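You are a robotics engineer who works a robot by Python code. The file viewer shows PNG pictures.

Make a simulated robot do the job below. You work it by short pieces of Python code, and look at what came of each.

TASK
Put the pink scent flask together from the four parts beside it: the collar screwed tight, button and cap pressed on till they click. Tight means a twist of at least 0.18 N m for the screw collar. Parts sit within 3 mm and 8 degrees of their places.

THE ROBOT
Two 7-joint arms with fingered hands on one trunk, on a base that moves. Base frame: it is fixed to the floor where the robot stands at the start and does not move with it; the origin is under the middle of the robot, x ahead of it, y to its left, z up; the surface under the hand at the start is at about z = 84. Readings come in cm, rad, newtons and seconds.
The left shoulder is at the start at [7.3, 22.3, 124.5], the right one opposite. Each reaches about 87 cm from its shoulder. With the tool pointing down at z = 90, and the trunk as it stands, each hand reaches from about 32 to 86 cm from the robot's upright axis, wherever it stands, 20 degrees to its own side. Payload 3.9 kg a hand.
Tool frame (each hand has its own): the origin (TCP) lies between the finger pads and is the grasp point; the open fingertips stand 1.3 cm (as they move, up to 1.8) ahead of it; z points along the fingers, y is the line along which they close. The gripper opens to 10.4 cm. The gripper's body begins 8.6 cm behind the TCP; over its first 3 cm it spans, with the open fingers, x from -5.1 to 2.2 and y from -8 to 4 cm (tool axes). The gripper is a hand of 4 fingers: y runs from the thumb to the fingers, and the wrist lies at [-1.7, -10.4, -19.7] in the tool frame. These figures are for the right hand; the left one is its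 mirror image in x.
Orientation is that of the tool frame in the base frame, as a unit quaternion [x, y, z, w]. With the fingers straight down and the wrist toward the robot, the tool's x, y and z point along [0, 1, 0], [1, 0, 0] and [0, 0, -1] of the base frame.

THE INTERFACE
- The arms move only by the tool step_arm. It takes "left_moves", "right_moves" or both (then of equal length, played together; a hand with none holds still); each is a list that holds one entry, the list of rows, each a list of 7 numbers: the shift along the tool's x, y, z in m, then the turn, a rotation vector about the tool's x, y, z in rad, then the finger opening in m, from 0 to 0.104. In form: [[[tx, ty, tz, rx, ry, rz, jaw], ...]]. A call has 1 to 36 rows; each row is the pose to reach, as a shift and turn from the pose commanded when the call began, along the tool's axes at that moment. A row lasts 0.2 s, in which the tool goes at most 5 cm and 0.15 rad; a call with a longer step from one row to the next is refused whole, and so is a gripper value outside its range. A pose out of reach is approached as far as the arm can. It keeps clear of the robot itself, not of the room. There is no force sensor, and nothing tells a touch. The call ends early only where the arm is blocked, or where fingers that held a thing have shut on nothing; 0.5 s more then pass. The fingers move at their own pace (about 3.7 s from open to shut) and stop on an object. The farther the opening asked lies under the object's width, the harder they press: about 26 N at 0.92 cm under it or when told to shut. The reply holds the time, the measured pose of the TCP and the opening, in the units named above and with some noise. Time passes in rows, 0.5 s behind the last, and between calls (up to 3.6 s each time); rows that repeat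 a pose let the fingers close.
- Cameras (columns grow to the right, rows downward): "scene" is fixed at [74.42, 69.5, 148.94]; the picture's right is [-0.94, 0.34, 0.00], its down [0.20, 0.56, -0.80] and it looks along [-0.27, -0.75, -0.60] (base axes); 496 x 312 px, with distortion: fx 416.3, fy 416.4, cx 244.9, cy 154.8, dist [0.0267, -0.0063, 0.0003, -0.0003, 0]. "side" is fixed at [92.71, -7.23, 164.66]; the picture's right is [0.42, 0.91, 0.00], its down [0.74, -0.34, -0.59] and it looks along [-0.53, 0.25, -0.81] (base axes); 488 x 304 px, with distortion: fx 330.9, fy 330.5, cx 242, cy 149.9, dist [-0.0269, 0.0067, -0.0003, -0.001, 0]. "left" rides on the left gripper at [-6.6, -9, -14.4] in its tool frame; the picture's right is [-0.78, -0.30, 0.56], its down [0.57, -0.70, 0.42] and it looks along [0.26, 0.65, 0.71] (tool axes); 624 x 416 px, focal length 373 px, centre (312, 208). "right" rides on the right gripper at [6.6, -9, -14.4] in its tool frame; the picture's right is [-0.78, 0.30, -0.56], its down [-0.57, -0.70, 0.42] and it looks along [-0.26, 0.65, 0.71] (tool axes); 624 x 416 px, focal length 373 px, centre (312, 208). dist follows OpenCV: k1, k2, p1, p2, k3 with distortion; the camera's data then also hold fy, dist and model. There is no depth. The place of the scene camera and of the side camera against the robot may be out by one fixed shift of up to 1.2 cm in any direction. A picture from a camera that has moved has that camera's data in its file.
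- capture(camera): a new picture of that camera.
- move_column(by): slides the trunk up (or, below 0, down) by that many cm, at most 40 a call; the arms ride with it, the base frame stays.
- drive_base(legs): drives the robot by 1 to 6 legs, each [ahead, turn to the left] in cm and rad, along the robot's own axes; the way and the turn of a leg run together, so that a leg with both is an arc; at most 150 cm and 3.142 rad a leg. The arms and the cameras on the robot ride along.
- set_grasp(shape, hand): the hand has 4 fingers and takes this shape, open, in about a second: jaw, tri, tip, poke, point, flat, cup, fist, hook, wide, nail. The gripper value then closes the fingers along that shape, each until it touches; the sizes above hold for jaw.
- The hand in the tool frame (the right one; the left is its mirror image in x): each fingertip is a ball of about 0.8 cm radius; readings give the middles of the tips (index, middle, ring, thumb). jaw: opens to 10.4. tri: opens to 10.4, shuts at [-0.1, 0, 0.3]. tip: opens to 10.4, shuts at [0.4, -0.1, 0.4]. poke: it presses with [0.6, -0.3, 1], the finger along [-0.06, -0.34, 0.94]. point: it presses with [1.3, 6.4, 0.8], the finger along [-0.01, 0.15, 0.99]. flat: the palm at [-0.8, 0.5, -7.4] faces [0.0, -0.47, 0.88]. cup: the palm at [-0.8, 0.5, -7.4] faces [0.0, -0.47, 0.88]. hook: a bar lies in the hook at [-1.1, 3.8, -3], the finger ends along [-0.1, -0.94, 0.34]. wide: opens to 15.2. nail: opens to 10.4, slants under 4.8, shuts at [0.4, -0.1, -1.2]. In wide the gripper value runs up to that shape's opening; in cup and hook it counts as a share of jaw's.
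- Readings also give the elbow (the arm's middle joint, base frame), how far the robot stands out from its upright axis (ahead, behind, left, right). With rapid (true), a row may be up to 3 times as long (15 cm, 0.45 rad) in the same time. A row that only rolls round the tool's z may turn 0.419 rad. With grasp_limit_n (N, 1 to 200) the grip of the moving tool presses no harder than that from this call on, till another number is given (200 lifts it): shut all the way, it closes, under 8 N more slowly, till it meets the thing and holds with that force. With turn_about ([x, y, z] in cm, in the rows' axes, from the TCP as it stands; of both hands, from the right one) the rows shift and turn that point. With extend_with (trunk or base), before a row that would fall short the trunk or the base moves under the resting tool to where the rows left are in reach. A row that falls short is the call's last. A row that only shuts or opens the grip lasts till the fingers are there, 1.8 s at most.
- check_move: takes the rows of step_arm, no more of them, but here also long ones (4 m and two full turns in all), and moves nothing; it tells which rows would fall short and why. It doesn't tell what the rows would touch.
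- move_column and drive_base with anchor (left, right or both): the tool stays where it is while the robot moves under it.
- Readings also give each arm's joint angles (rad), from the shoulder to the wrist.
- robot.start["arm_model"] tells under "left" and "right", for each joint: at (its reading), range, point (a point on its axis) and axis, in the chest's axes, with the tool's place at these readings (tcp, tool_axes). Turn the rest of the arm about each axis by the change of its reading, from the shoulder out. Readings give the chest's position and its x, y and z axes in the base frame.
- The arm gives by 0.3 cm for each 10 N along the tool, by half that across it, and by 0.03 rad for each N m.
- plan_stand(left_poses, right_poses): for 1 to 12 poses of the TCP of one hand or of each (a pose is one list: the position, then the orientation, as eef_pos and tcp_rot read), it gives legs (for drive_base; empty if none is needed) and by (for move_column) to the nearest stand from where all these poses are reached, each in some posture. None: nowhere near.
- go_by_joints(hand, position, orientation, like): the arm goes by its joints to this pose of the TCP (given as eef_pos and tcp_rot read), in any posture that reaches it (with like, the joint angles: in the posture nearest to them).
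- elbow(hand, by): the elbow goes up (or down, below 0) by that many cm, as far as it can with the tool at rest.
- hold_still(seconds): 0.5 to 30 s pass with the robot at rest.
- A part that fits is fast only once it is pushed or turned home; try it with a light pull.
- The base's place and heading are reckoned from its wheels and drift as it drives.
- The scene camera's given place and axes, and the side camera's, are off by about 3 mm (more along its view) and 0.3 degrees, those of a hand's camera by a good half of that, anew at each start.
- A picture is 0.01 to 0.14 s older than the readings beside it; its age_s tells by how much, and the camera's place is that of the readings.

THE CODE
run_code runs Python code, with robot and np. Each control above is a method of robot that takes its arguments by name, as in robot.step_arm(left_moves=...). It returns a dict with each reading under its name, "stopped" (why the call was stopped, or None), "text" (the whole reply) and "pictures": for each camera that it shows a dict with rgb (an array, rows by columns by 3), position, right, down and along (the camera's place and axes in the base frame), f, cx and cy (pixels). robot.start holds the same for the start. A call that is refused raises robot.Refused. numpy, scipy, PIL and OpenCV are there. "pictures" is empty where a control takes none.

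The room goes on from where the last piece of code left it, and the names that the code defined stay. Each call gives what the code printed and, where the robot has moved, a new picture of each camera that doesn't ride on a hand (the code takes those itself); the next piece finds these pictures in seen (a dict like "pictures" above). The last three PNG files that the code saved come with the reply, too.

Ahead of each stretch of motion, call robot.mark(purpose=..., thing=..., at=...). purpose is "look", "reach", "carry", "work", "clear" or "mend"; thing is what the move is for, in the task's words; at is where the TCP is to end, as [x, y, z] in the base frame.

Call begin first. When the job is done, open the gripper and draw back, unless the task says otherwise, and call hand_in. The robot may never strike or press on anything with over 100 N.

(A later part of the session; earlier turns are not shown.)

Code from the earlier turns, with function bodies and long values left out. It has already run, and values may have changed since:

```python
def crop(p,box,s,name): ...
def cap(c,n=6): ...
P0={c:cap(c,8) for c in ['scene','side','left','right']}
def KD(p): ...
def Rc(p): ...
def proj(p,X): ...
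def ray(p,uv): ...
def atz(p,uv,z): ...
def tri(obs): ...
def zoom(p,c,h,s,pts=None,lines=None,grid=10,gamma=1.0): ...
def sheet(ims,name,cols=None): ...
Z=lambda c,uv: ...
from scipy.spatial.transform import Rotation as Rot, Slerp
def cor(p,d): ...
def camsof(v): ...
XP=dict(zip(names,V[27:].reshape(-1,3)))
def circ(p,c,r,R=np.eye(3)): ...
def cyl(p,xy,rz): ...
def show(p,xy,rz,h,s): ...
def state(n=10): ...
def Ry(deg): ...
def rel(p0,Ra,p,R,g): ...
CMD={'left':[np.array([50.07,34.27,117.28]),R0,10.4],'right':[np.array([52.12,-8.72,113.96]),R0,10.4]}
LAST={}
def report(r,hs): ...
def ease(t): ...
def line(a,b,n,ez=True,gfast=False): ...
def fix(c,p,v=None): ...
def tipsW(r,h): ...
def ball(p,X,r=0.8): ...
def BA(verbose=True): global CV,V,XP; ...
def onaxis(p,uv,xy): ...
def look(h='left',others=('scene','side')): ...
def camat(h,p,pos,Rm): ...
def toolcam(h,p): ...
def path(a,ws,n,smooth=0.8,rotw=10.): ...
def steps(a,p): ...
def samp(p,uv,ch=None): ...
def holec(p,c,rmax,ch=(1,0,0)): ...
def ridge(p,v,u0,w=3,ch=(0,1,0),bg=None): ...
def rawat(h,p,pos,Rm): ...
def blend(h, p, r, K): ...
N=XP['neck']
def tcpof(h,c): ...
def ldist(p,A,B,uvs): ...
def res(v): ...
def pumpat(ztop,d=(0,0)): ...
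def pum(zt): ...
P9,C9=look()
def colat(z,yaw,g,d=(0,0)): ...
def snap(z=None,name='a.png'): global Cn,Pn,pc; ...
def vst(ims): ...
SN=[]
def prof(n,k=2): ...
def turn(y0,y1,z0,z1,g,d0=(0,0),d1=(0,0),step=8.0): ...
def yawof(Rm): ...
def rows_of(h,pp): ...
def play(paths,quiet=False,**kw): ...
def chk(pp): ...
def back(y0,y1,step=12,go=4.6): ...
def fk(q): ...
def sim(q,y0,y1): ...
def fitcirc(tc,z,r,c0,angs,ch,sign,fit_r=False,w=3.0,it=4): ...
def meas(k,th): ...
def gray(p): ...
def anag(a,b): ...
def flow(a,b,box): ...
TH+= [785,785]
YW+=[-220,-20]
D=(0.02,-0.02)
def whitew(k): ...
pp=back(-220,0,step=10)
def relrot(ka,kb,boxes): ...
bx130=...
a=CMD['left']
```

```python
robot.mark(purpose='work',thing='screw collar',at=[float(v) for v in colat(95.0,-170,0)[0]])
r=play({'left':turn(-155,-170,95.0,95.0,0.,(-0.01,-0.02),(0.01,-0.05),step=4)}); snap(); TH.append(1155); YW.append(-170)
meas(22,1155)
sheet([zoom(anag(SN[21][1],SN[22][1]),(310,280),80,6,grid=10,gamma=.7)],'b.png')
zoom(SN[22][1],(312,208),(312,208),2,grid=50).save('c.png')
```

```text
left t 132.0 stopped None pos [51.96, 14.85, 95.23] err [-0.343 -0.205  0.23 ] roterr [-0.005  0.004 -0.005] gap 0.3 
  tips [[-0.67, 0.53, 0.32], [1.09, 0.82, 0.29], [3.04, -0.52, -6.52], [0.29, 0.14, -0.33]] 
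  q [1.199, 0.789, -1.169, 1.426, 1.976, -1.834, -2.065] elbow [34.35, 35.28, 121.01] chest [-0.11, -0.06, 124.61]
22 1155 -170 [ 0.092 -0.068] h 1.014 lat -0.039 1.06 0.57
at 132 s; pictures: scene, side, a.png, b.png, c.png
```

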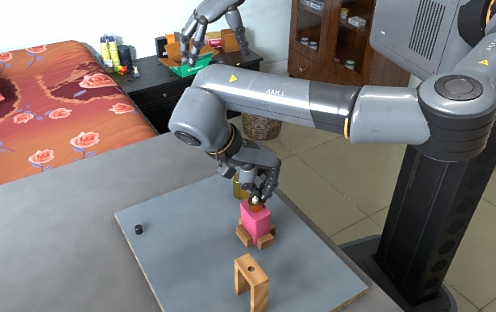

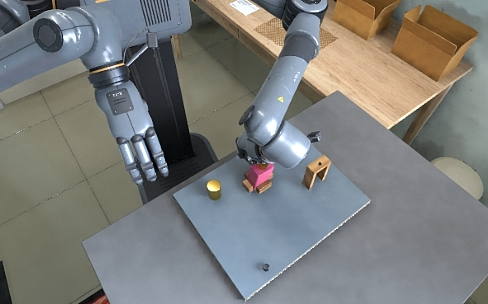

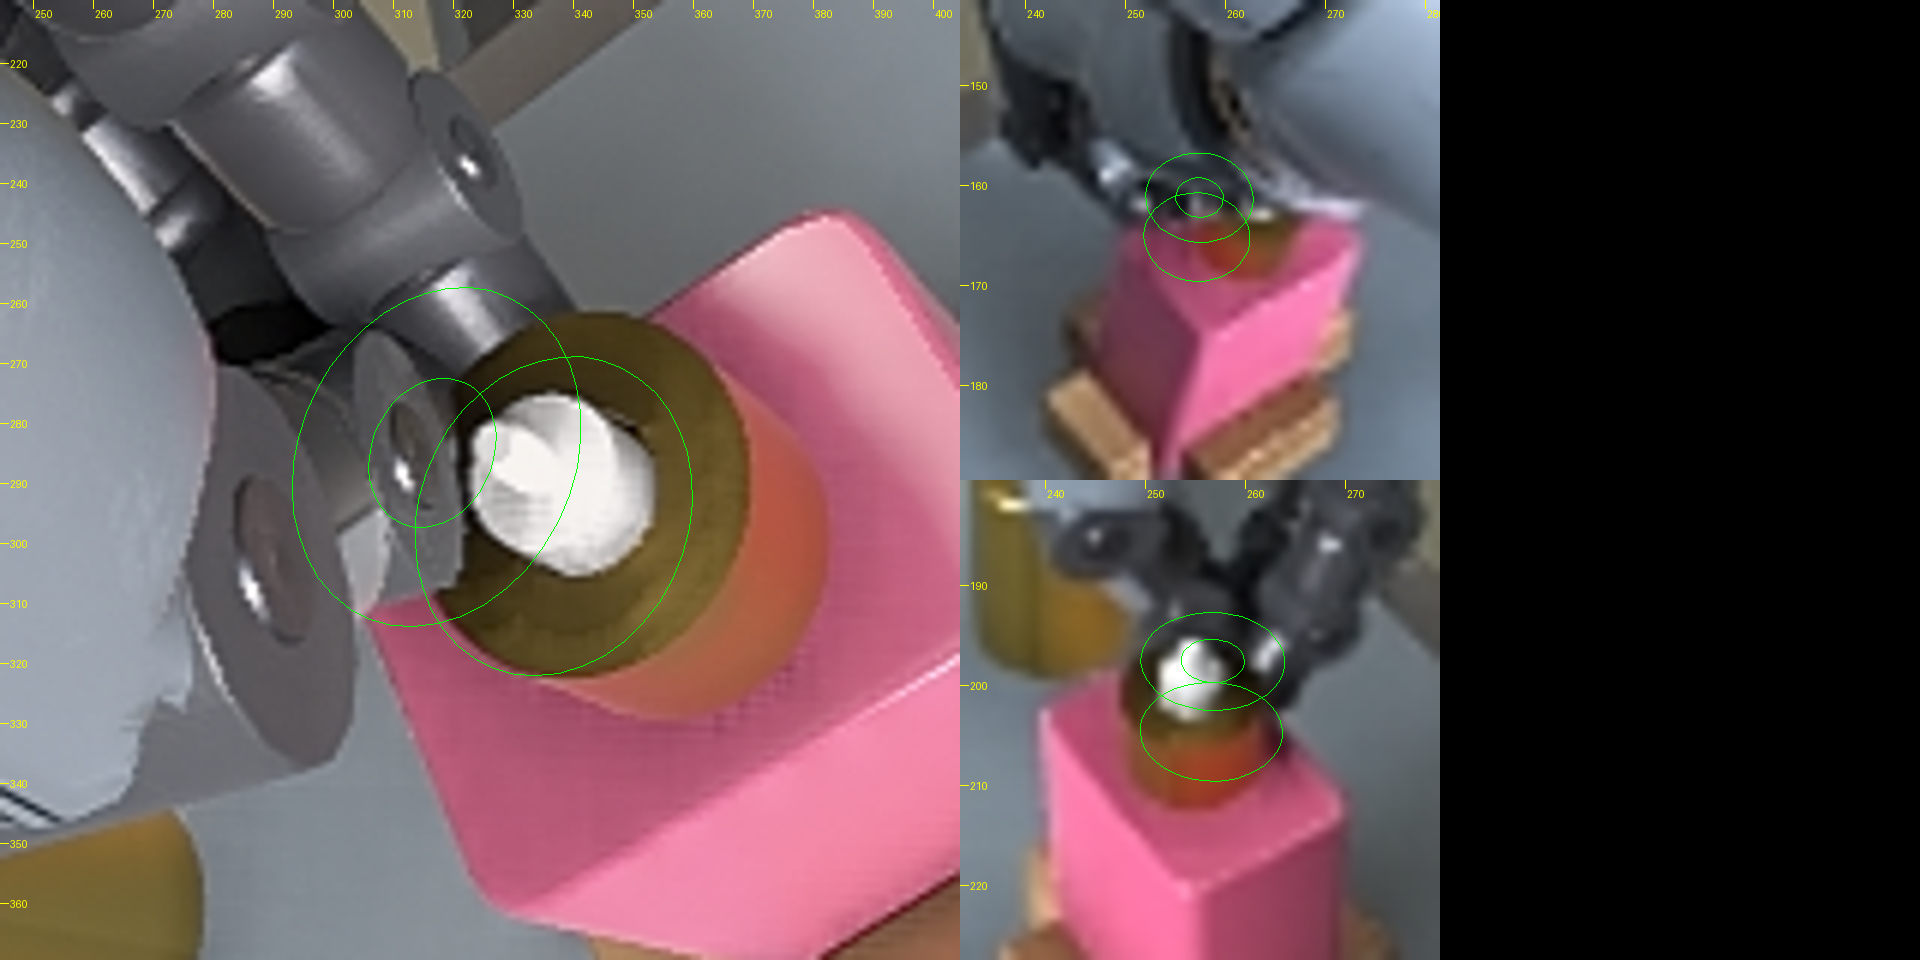

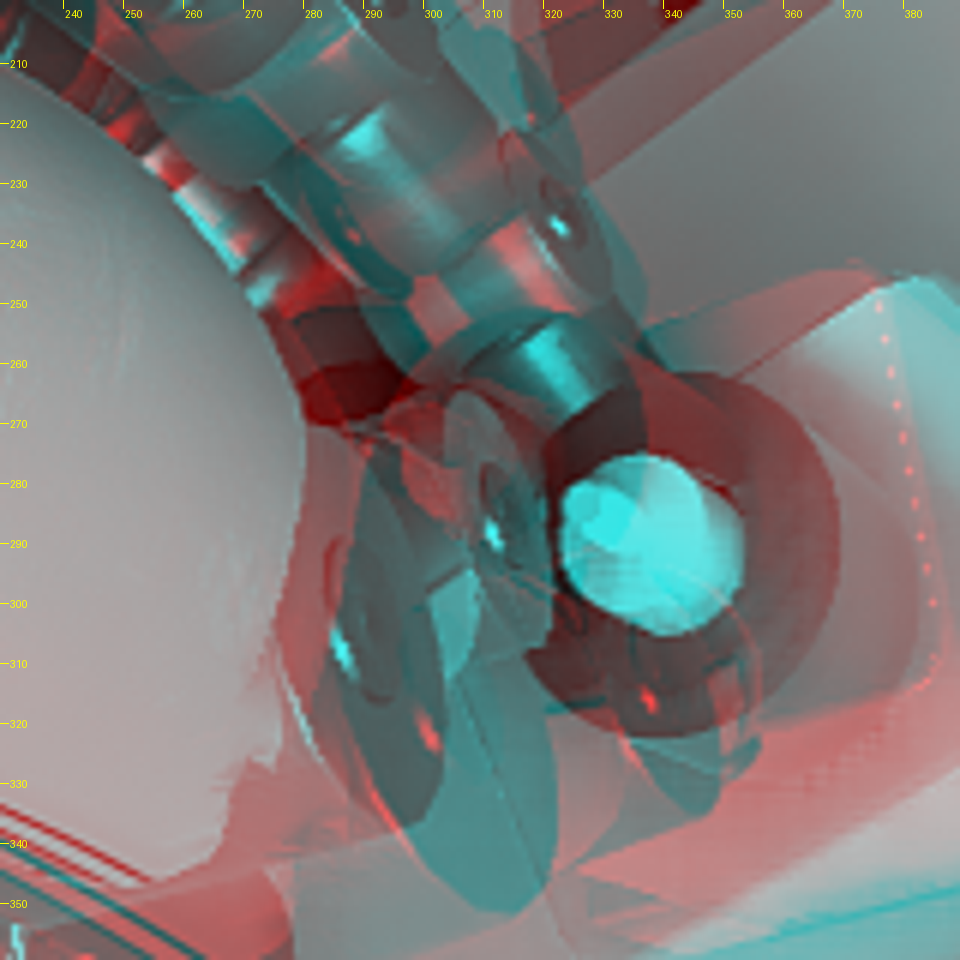

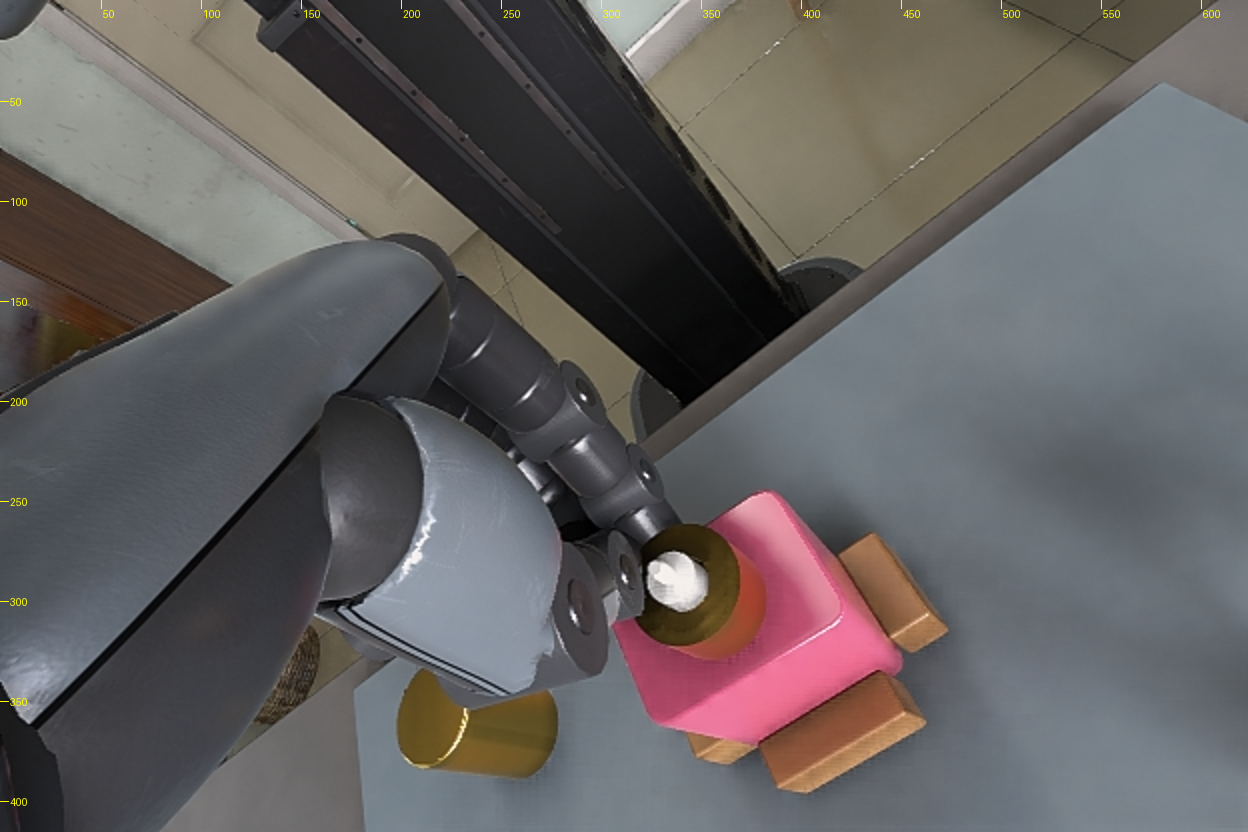

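```python
a=CMD['left']
robot.mark(purpose='mend',thing='pink scent flask',at=[float(v) for v in a[0]+[-1.2,-3.0,4.0]])
pp=path(a,[[a[0]+[-1.0,-2.6,1.3],a[1],0.],[a[0]+[-1.2,-3.0,4.0],a[1],0.]],12,smooth=0.4)
r=play({'left':pp},grasp_limit_n=8); snap(95.0); TH.append(1155); YW.append(-170)
zoom(SN[-1][1],(312,208),(312,208),2,grid=50).save('c.png')
sheet([zoom(Cn['scene'],(256,222),32,12),zoom(Cn['side'],(257,175),24,16)],'b.png')
```

```text
left t 134.4 stopped stopped in row 11 (left hand): the held thing left the tool; the commanded pose is now the measured one pos [51.09, 12.11, 98.68] err [-0.013  0.055 -0.32 ] roterr [-0.004 -0.002 -0.003] gap 0.0 
  tips [[-0.73, 0.21, 0.39], [1.08, 0.55, 0.36], [3.0, -0.6, -6.18], [0.15, -0.58, 0.17]] 
  q [1.236, 0.785, -1.126, 1.494, 2.023, -1.854, -1.953] elbow [34.67, 34.56, 121.53] chest [0.03, 0.06, 124.5]
time_s: 134.4
left_eef_pos: [51.09, 12.11, 98.68]
left_tcp_rot: [0.765, -0.644, 0.002, 0.001]
left_finger_gap: 0.0
left_shape: tri
left_fingertips: [[-0.73, 0.21, 0.39], [1.08, 0.55, 0.36], [3.0, -0.6, -6.18], [0.15, -0.58, 0.17]]
left_joint angles: [1.236, 0.785, -1.126, 1.494, 2.023, -1.854, -1.953]
left_elbow: [34.67, 34.56, 121.53]
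right_eef_pos: [52.13, -8.67, 113.86]
right_tcp_rot: [0.707, 0.707, -0.001, -0.001]
right_finger_gap: 10.37
right_shape: jaw
right_fingertips: [[1.2, 5.85, 0.36], [-1.09, 6.0, 0.46], [-3.45, 6.03, 0.01], [-0.13, -6.04, 0.08]]
right_joint angles: [1.11, 1.007, -0.646, 1.991, -2.119, 1.672, -2.136]
right_elbow: [30.62, -41.13, 122.99]
left joints allow a turn about the tool's z of: [1.222, -4.538]
trunk travel left (down, up): [-69.8, 24.2]
robot x, y, heading: [-0.18, -0.02, -0.001]
stands out: [67.5, 23.5, 41.8, 48.6]
chest position: [0.03, 0.06, 124.5]
chest axes: [[1.0, 0.0, -0.0002], [0.0, 1.0, 0.0001], [0.0002, -0.0001, 1.0]]
stopped in row 11 (left hand): the held thing left the tool; the commanded pose is now the measured one
at 134 s; pictures: scene, side, a.png, c.png, b.png
```

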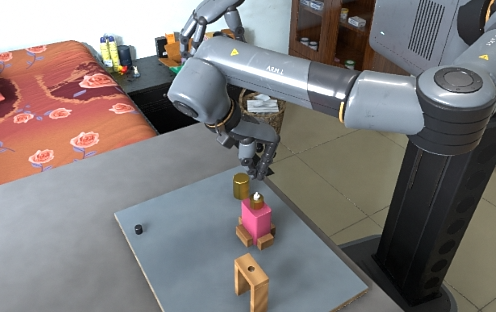

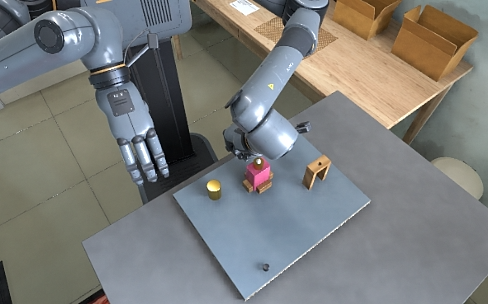

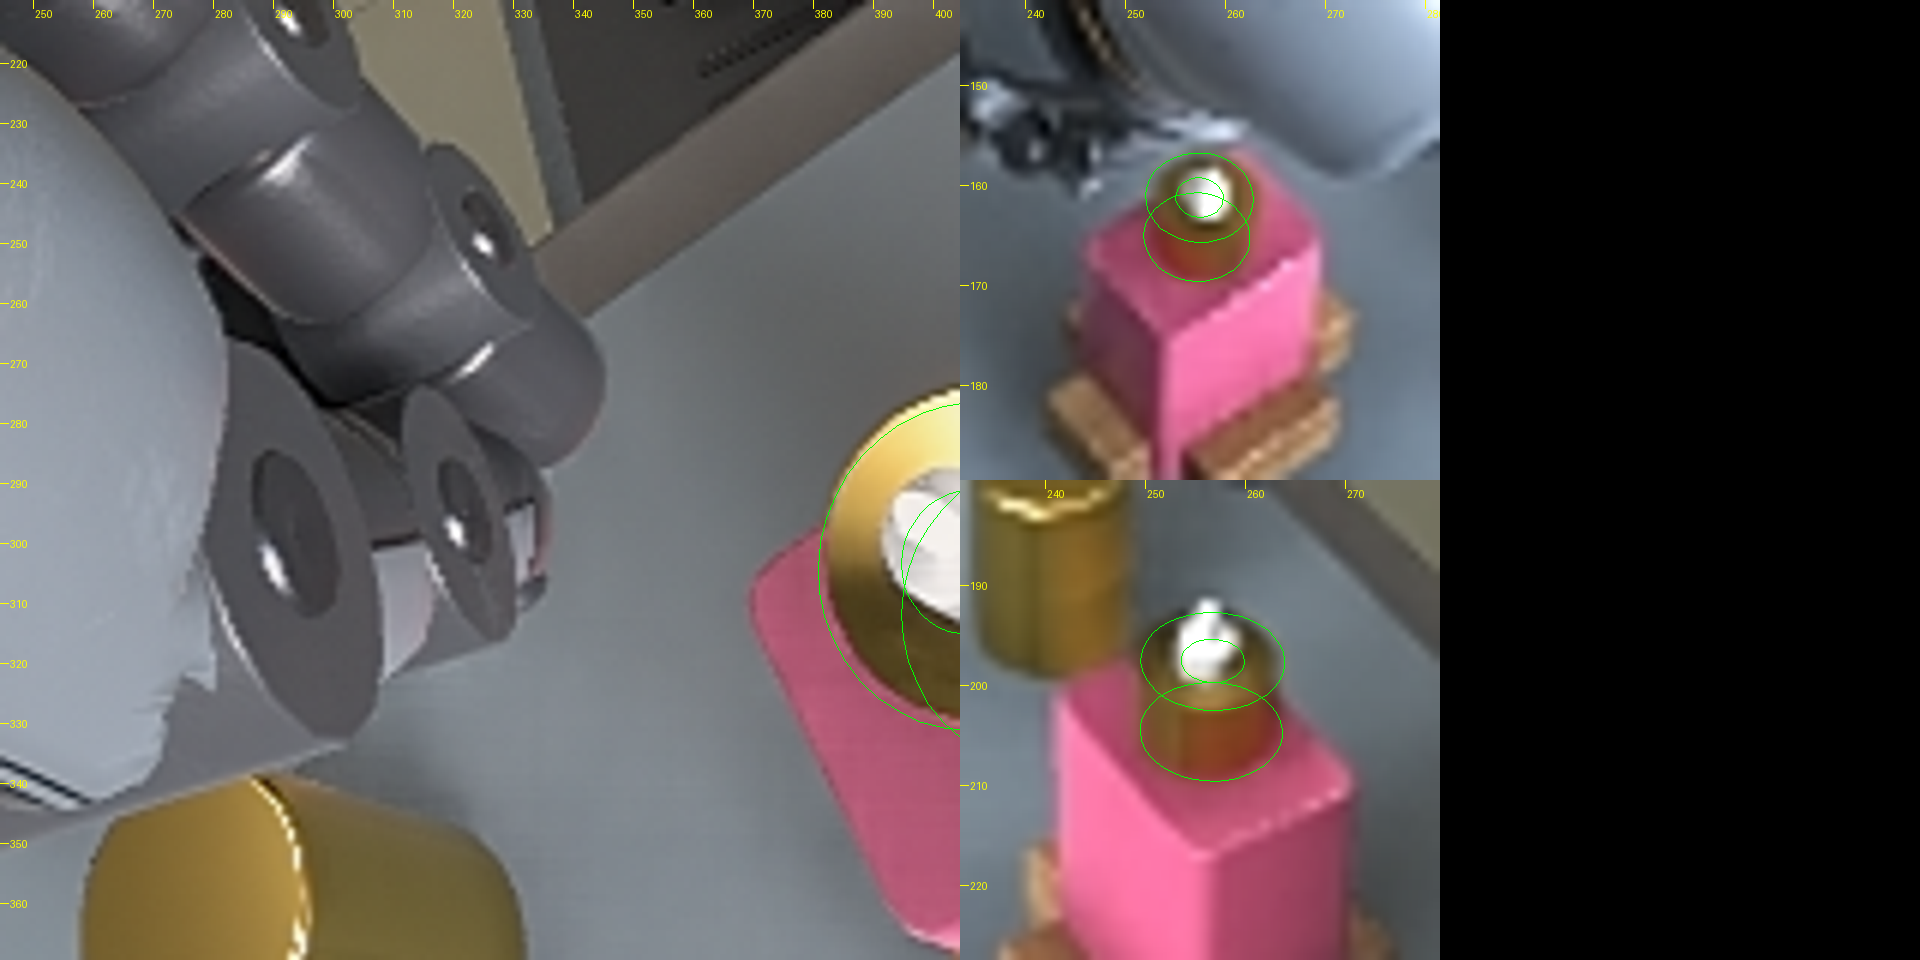

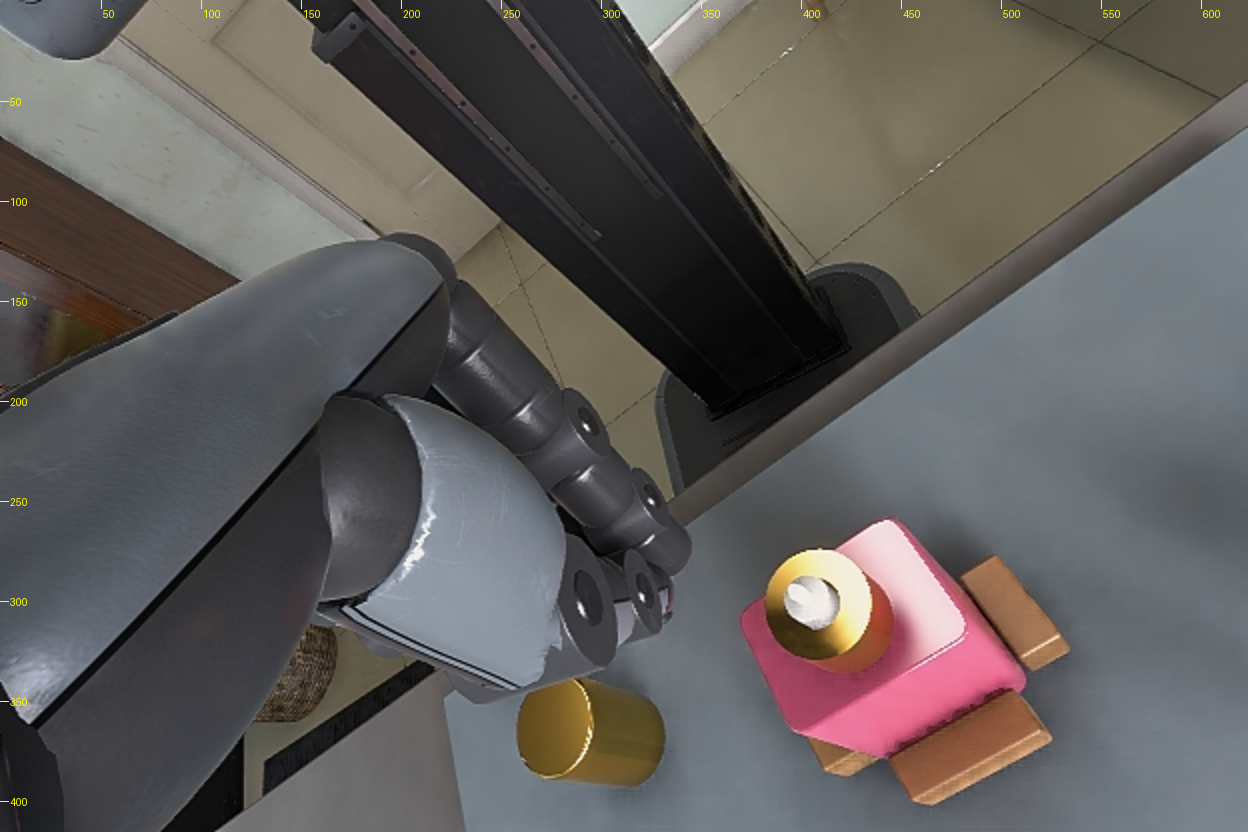

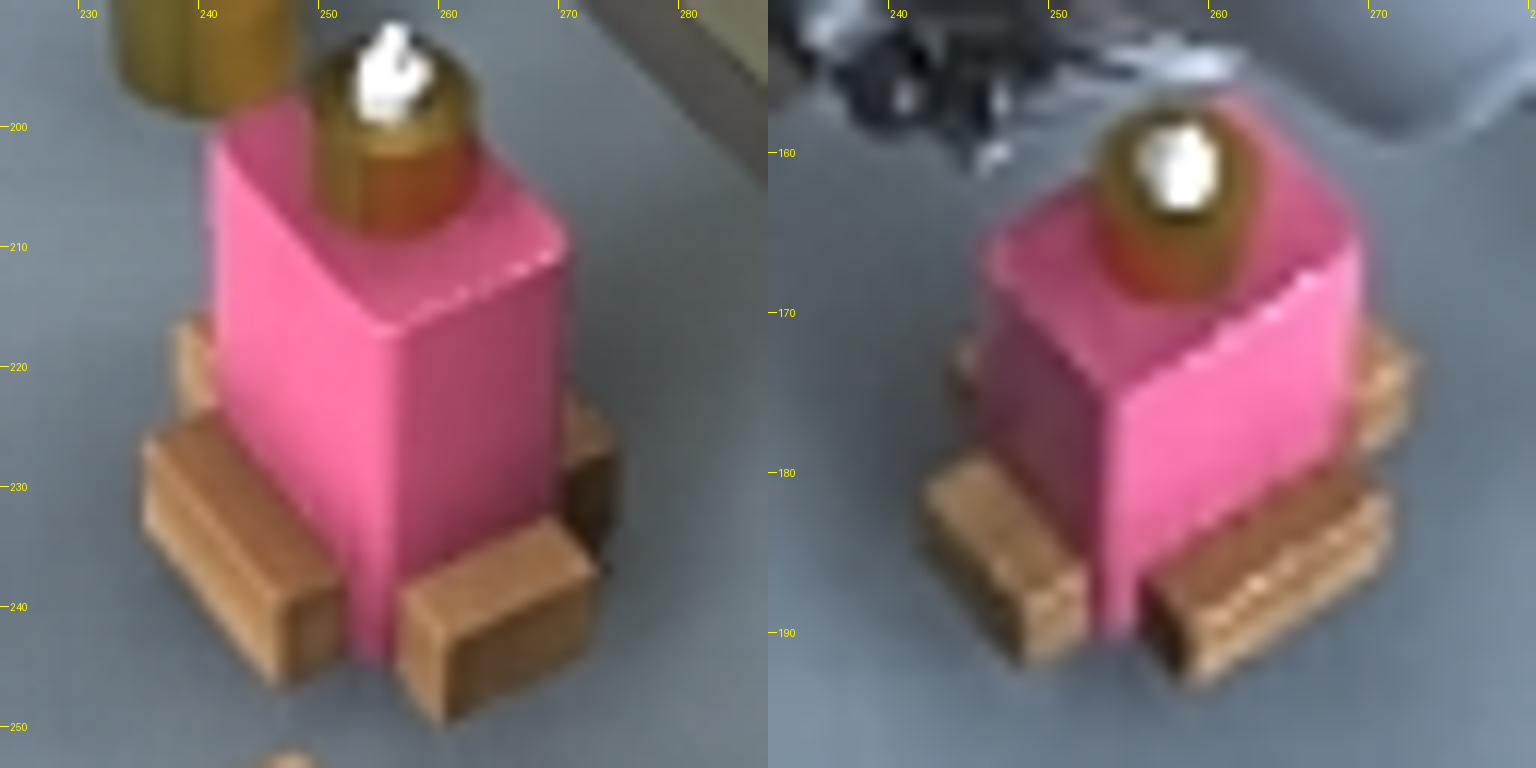

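```python
CMD['left']=[np.array(LAST['left_eef_pos'],float),Rot.from_quat(LAST['left_tcp_rot']),0.]
SN[-1]=(SN[-1][0],fix('left',blend('left',SN[-1][0]['left'],LAST,CMD['left'])),SN[-1][2],list(CMD['left']))
def lag(k):
    s_=SN[k]; Rm=Rot.from_matrix(Rc(s_[0]['left']).T@Rc(rawat('left',s_[0]['left'],[0,0,0],Rot.identity())))
    print(k,TH[k],YW[k],(Rm*s_[3][1].inv()).as_rotvec()*1000,(Rot.from_quat(s_[2]['left_tcp_rot'])*s_[3][1].inv()).as_rotvec()*1000,(Rot.from_matrix(fk(s_[2]['left_joint angles'])[1])*s_[3][1].inv()).as_rotvec()*1000)
for k in (7,11,16,12,17,13,14,18,20,21): lag(k)
print(holec(P0['scene'],(205,229),4))
A_,B_=P9,SN[-1][0]
for c,bxs in {'scene':{'button':(128,217,150,241),'stand':(228,247,276,310),'cap':(228,168,250,194),'corner':(108,204,128,224)},'side':{'button':(255,256,276,277),'stand':(298,150,336,192),'cap':(200,175,226,204),'corner':(236,288,256,302)}}.items():
    for nm,bx in bxs.items(): print(c,nm,flow(A_[c] if nm!='cap' else P0[c],B_[c],bx))
pc=SN[-1][1]
c,rr,sd,E=fitcirc(pc,95.3,1.335,(N[0]+.1,N[1]+.15),np.arange(110,300,5),(0,1,-1),-1); print(c,sd)
N2=np.array([c[0],c[1],N[2]])
M=[(1.335,95.3),(1.335,93.5),(0.555,95.84),(0.19,96.65)]
sheet([zoom(pc,(410,305),40,10,lines=cyl(pc,N2,M),pts=E),vst([zoom(Cn['side'],(258,163),10,20,lines=cyl(Cn['side'],N2,M)),zoom(Cn['scene'],(256,200),10,20,lines=cyl(Cn['scene'],N2,M))])],'a.png')
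```

```text
7 475 -130 [-2.188 -0.575 -1.24 ] [-1.88   0.684 -2.316] [-0.989  1.651 -0.256]
11 695 -130 [-5.791  0.746  3.797] [-4.956  3.933  4.008] [-4.844  3.334  3.19 ]
16 895 -130 [-3.759 -0.196  3.921] [-4.445 -0.512  4.008] [-4.009 -0.549  4.685]
12 743 -178 [-2.13   4.684  1.937] [-1.439  1.389  1.864] [-1.542  3.576  1.65 ]
17 943 -178 [-4.022  3.     3.099] [-2.877  2.779  4.692] [-3.615  3.857  3.454]
13 785 -220 [-0.496  3.17   1.399] [1.812 0.845 2.764] [-0.029  0.395  4.027]
14 785 -220 [-1.298  2.286  1.845] [ 0.    -0.     2.764] [-0.123  0.676  3.072]
18 985 -220 [2.482 4.176 1.188] [3.748 6.162 0.952] [3.054 3.947 3.544]
20 1115 -130 [-2.009  2.351  3.482] [-1.195  2.562  4.688] [-2.895  0.911  4.157]
21 1140 -155 [-3.842  1.124  9.925] [0.    0.    8.365] [-3.126  1.349 11.983]
(array([205.11, 228.86]), (4.342988967895508, 5.776627063751221))
scene button (array([-0.949,  0.726], dtype=float32), 0.993)
scene stand (array([-1.212,  1.394], dtype=float32), 0.956)
scene cap (array([-0.828,  0.655], dtype=float32), 0.96)
scene corner (array([-0.877,  0.776], dtype=float32), 0.968)
side button (array([0.957, 0.625], dtype=float32), 0.992)
side stand (array([1.094, 0.717], dtype=float32), 0.985)
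side cap (array([0.813, 0.372], dtype=float32), 0.953)
side corner (array([0.668, 0.413], dtype=float32), 0.91)
[52.198 15.124] 0.6084444337008285
at 134 s; pictures: a.png
```

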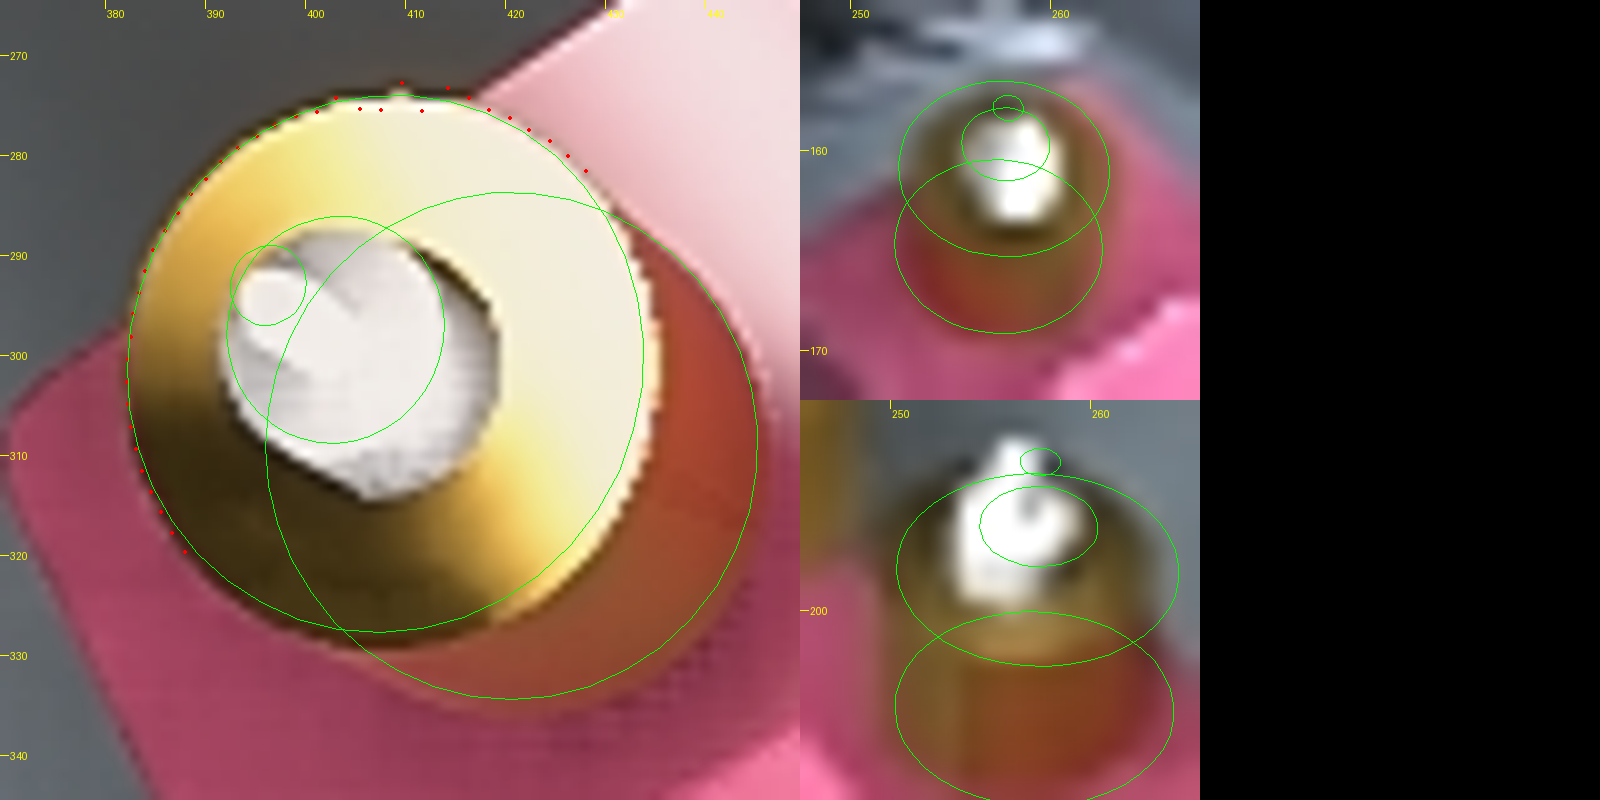

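```python
N=np.array([52.38,15.22,N[2]]); cT=np.array([0.17,0.15,0])
robot.mark(purpose='mend',thing='screw collar',at=[float(v) for v in colat(95.0,-130,1)[0]])
a=CMD['left']
pp=path(a,[colat(98.6,-135,4.6),colat(95.0,-130,4.6)],14,smooth=0.4)
for w in pp: w[2]=4.6
print(steps(a,pp))
if chk(pp):
    r=play({'left':pp}); snap(95.0); TH.append(1155); YW.append(-130); meas(len(SN)-1,1155)
```

```text
(np.float64(0.9044745119205506), 0.10365645697499434)
14 every row is in reach
left t 137.5 stopped None pos [52.3, 15.47, 94.97] err [-0.046  0.026 -0.03 ] roterr [ 0.001 -0.004 -0.002] gap 4.61 
  tips [[-1.0, 3.13, 0.41], [1.14, 3.05, 0.32], [2.96, -0.7, -5.39], [0.03, -3.26, 0.32]] 
  q [1.08, 0.984, -1.08, 1.576, 2.051, -1.478, -1.541] elbow [30.48, 40.33, 120.64] chest [0.04, 0.07, 124.48]
24 1155 -130 [0.273 0.279] h 0.574 lat -0.004 0.68 0.19
at 138 s; pictures: scene, side, a.png
```

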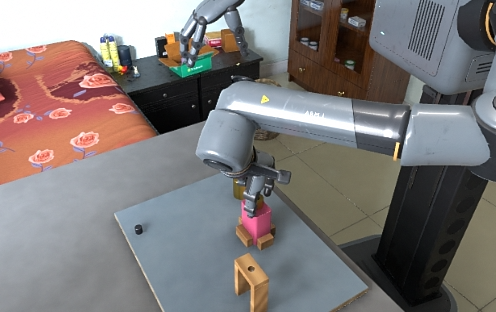

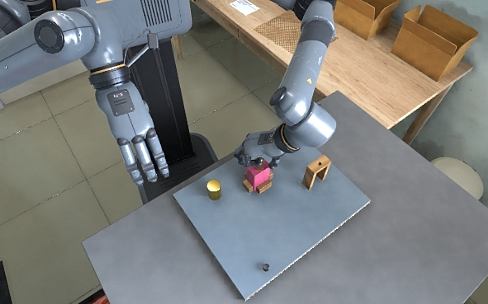

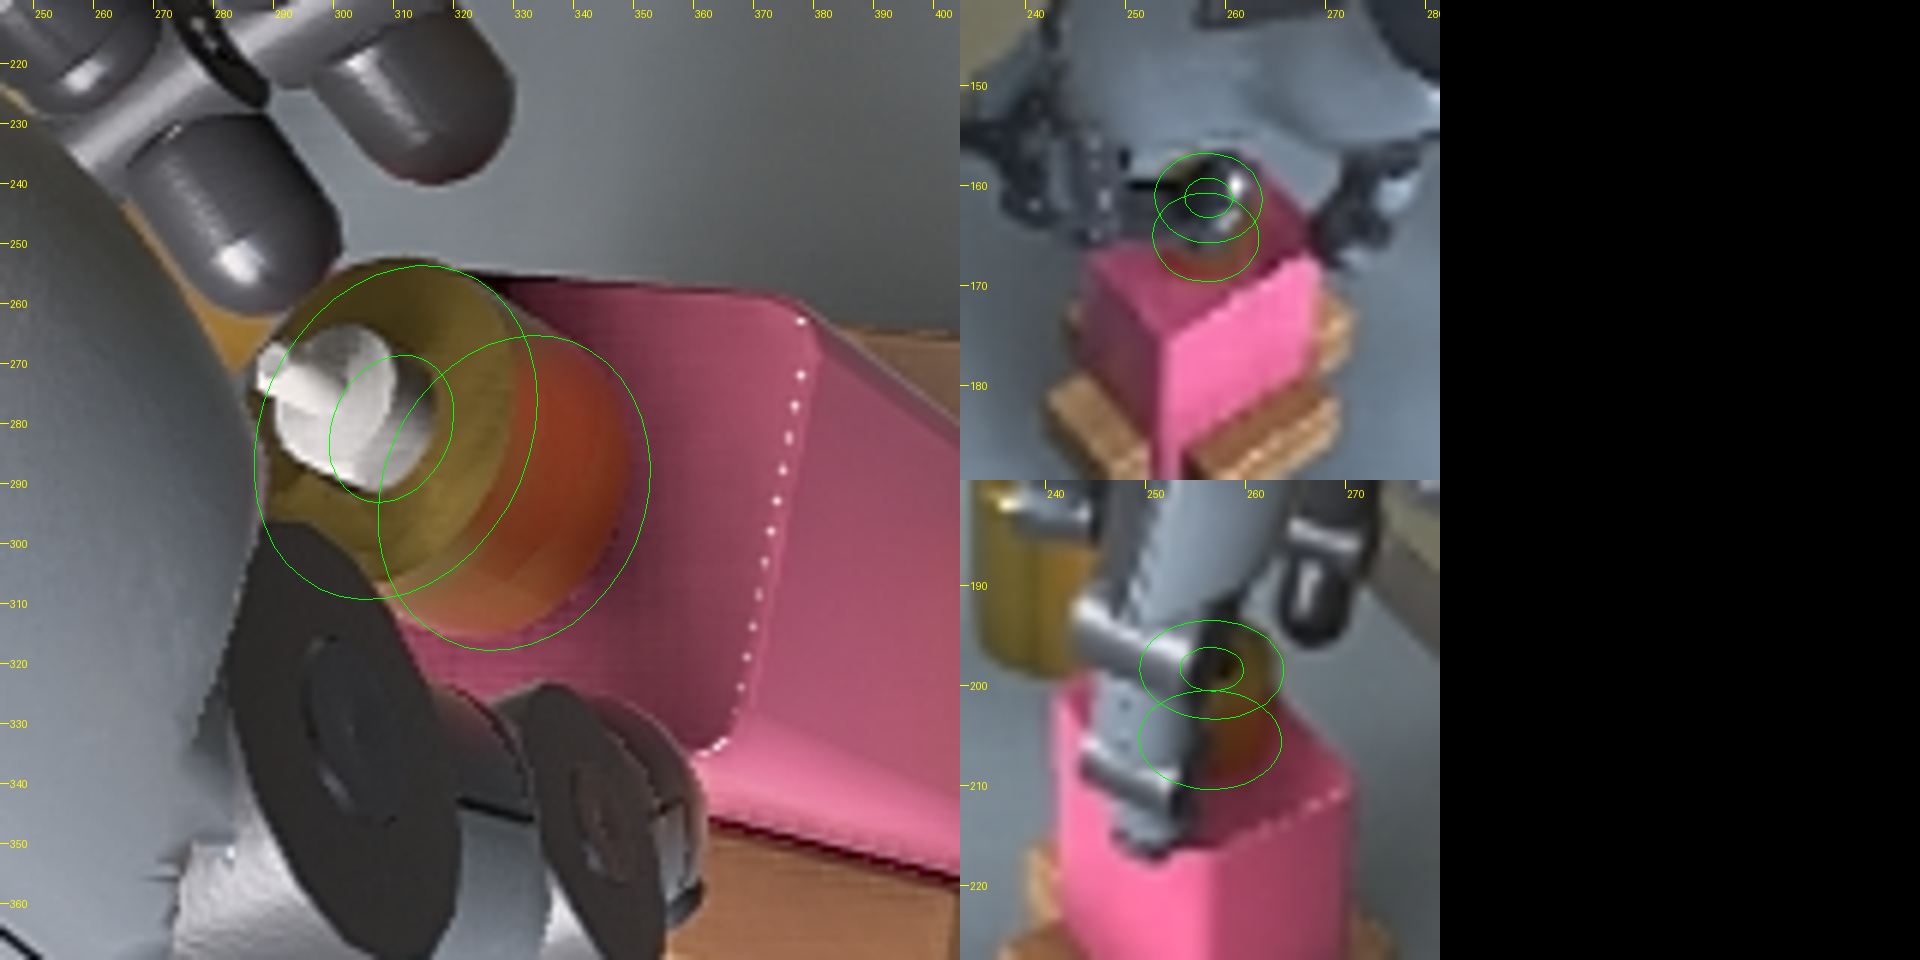

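```python
D=(0.02,-0.1)
w=colat(94.97,-130,0.8,D)
r=play({'left':[w]*3},grasp_limit_n=26); snap(95.0); TH.append(1155); YW.append(-130); k0=len(SN)-1
r=play({'left':turn(-130,-144,94.97,94.97,0.8,D,D,step=3.5)}); snap(95.0); TH.append(1169); YW.append(-144); k1=len(SN)-1
for k in (k0-1,k0,k1): lag(k)
for k in (k0,k1): meas(k,1155)
sheet([zoom(anag(SN[k0][1],SN[k1][1]),(310,280),80,6,grid=10,gamma=.7)],'b.png')
zoom(SN[-1][1],(312,208),(312,208),2,grid=50).save('c.png')
```

```text
left t 138.6 stopped None pos [52.52, 15.35, 94.89] err [ 0.154  0.006 -0.08 ] roterr [ 0.001 -0.004 -0.002] gap 1.86 
  tips [[-0.85, 1.51, 0.45], [1.14, 1.59, 0.44], [2.97, -0.72, -5.62], [0.08, -1.92, 0.29]] 
  q [1.08, 0.983, -1.08, 1.576, 2.049, -1.477, -1.539] elbow [30.7, 40.55, 120.6] chest [0.05, 0.07, 124.48]
left t 140.3 stopped None pos [52.42, 15.29, 95.02] err [-0.001 -0.056  0.05 ] roterr [ 0.001 -0.003  0.006] gap 1.51 
  tips [[-0.75, 1.61, 0.45], [1.18, 1.43, 0.39], [3.03, -0.44, -6.5], [-0.27, -1.77, 0.27]] 
  q [1.115, 0.901, -1.091, 1.492, 2.03, -1.628, -1.723] elbow [32.21, 38.38, 120.49] chest [0.02, 0.06, 124.49]
24 1155 -130 [ 0.319 -4.893 -2.333] [ 0.511 -4.444 -2.316] [ 1.392 -2.913 -2.062]
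25 1155 -130 [ 1.036 -3.759 -3.222] [ 0.511 -4.444 -2.316] [ 2.573 -3.729 -0.815]
26 1169 -144 [-1.712 -1.739  5.262] [ 0.874 -2.691  6.234] [ 0.599 -0.779  5.808]
25 1155 -130 [0.269 0.195] h 0.506 lat -0.017 0.24 0.66
26 1155 -144 [0.159 0.191] h 0.492 lat -0.028 0.37 0.69
at 140 s; pictures: scene, side, a.png, b.png, c.png
```

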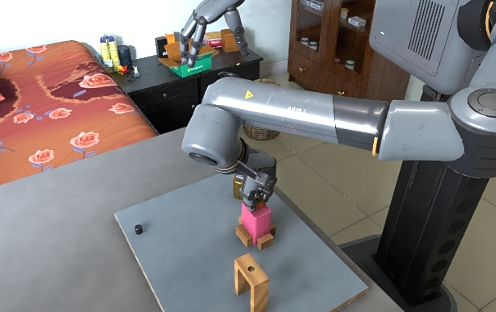

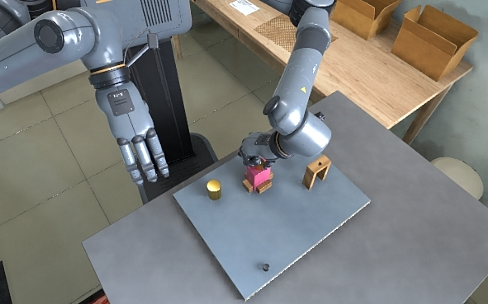

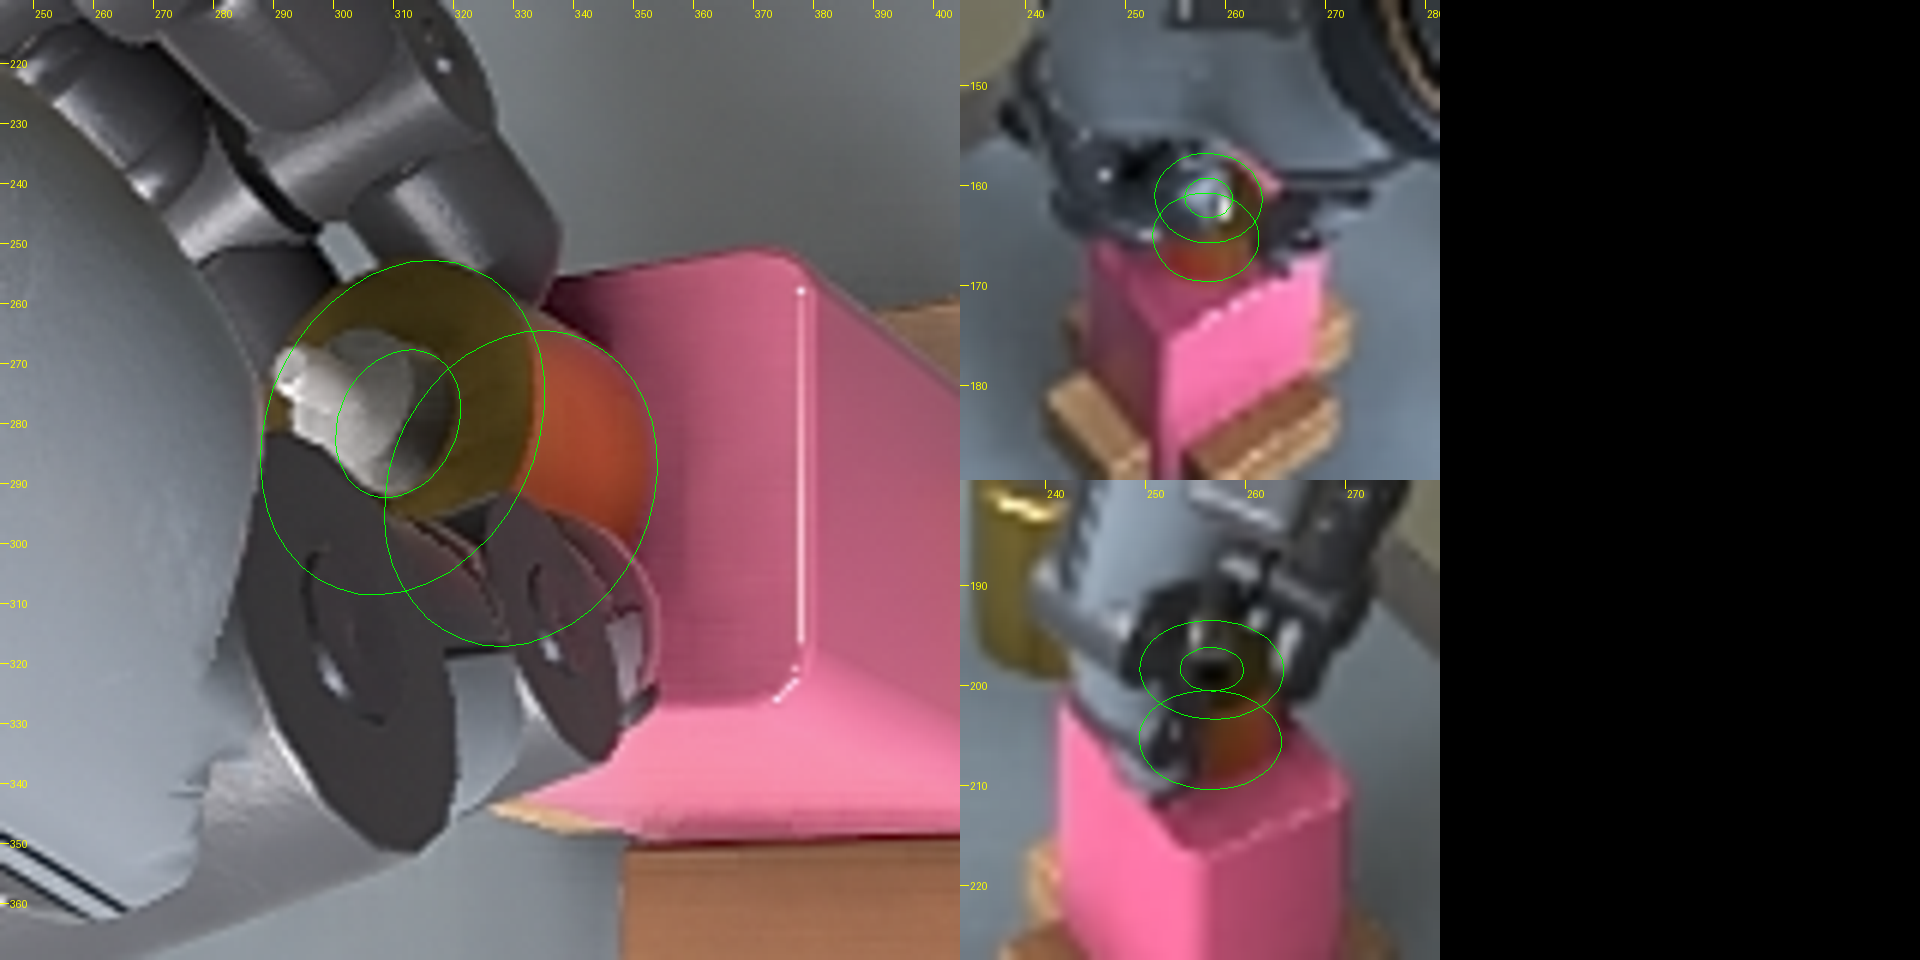

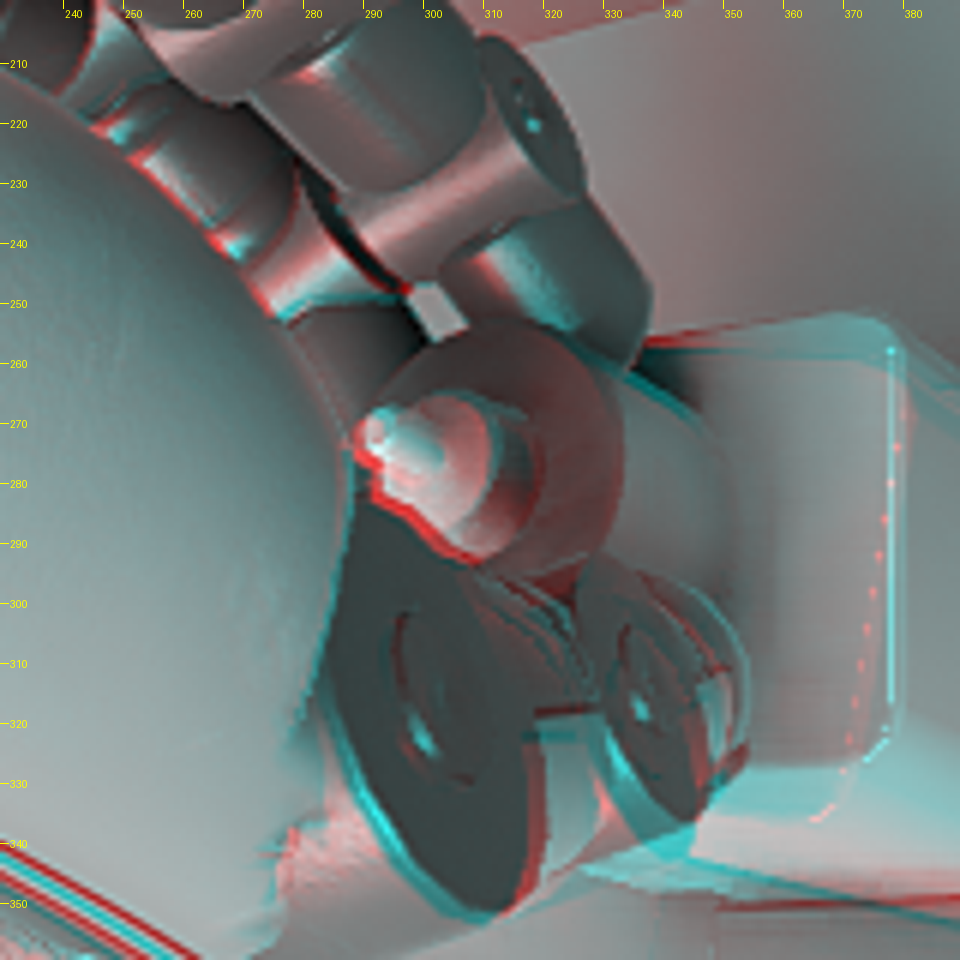

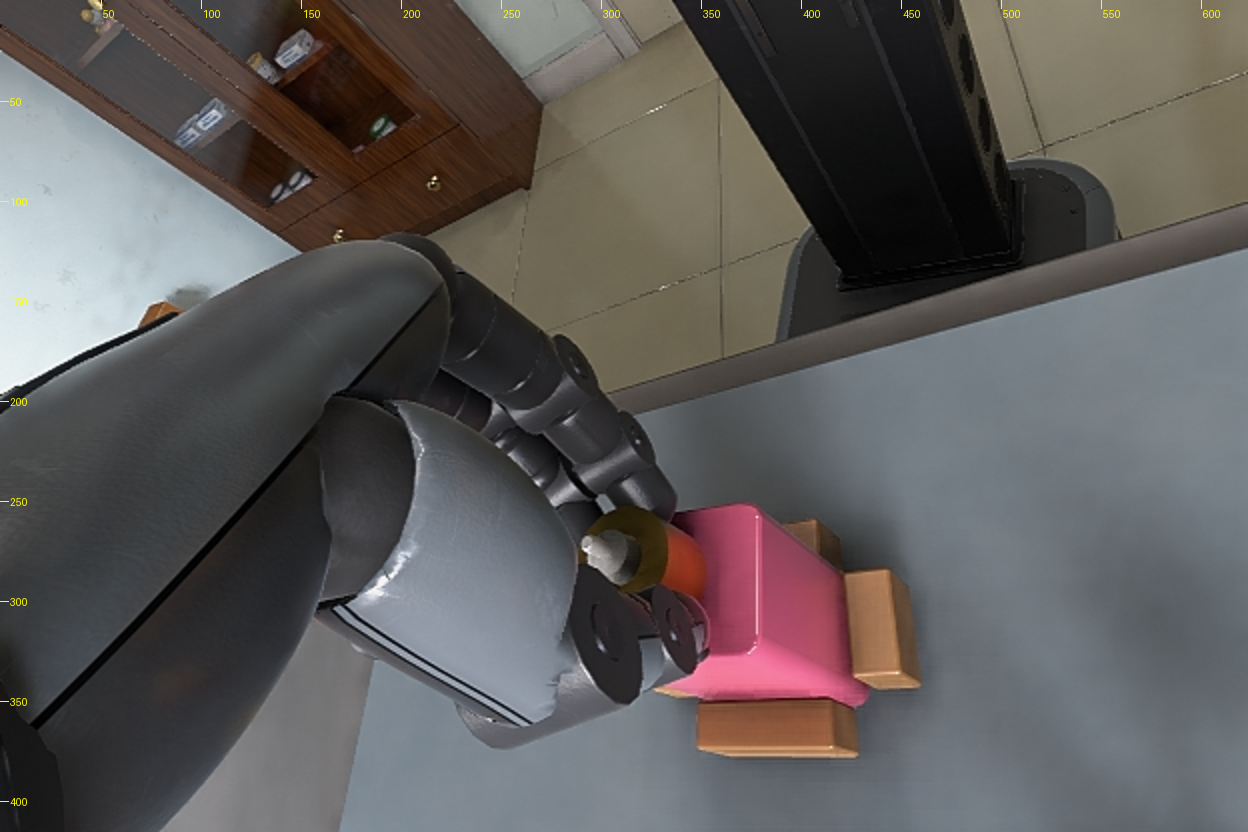

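```python
a=CMD['left']
robot.mark(purpose='clear',thing='screw collar',at=[float(v) for v in a[0]+[0,0,4]])
r=play({'left':[[a[0],a[1],4.6]]*2}); snap(95.0); TH.append(1169); YW.append(-144); k2=len(SN)-1; lag(k2)
bx=[(80,42,120,80),(118,8,162,48),(128,78,165,108),(172,50,204,78),(204,78,230,104),(255,35,285,62),(250,80,275,105),(345,120,375,146),(305,10,335,40),(505,60,540,90)]
print(relrot(k1,k2,bx))
BT=XP['button']+[0.12,0.28,0]; CP=XP['cap']+[0.1,0.22,0]
for yb in (-20,-40,-60):
    a=CMD['left']; chk(path(a,[[a[0]+[0,0,4.5],a[1],6],[[BT[0],BT[1],96],Ry(yb),10],[[BT[0],BT[1],87],Ry(yb),10],[[BT[0],BT[1],99],Ry(yb),10],[[N[0],N[1],99],Ry(yb),10]],36))
```

```text
left t 141.8 stopped None pos [52.43, 15.34, 94.99] err [ 0.009 -0.006  0.02 ] roterr [ 0.003 -0.004 -0.   ] gap 4.61 
  tips [[-0.97, 3.11, 0.39], [1.12, 3.13, 0.39], [3.03, -0.69, -5.37], [-0.01, -3.23, 0.33]] 
  q [1.117, 0.899, -1.093, 1.492, 2.026, -1.628, -1.724] elbow [32.21, 38.38, 120.49] chest [0.03, 0.08, 124.48]
27 1169 -144 [ 0.869 -4.353  2.172] [ 2.656 -3.598 -0.023] [ 3.544 -4.045  2.159]
(array([ 2.48 , -1.438, -3.919]), np.float64(0.3529620727407044))
36 every row is in reach
36 every row is in reach
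36 every row is in reach
at 142 s; pictures: scene, side, a.png
```

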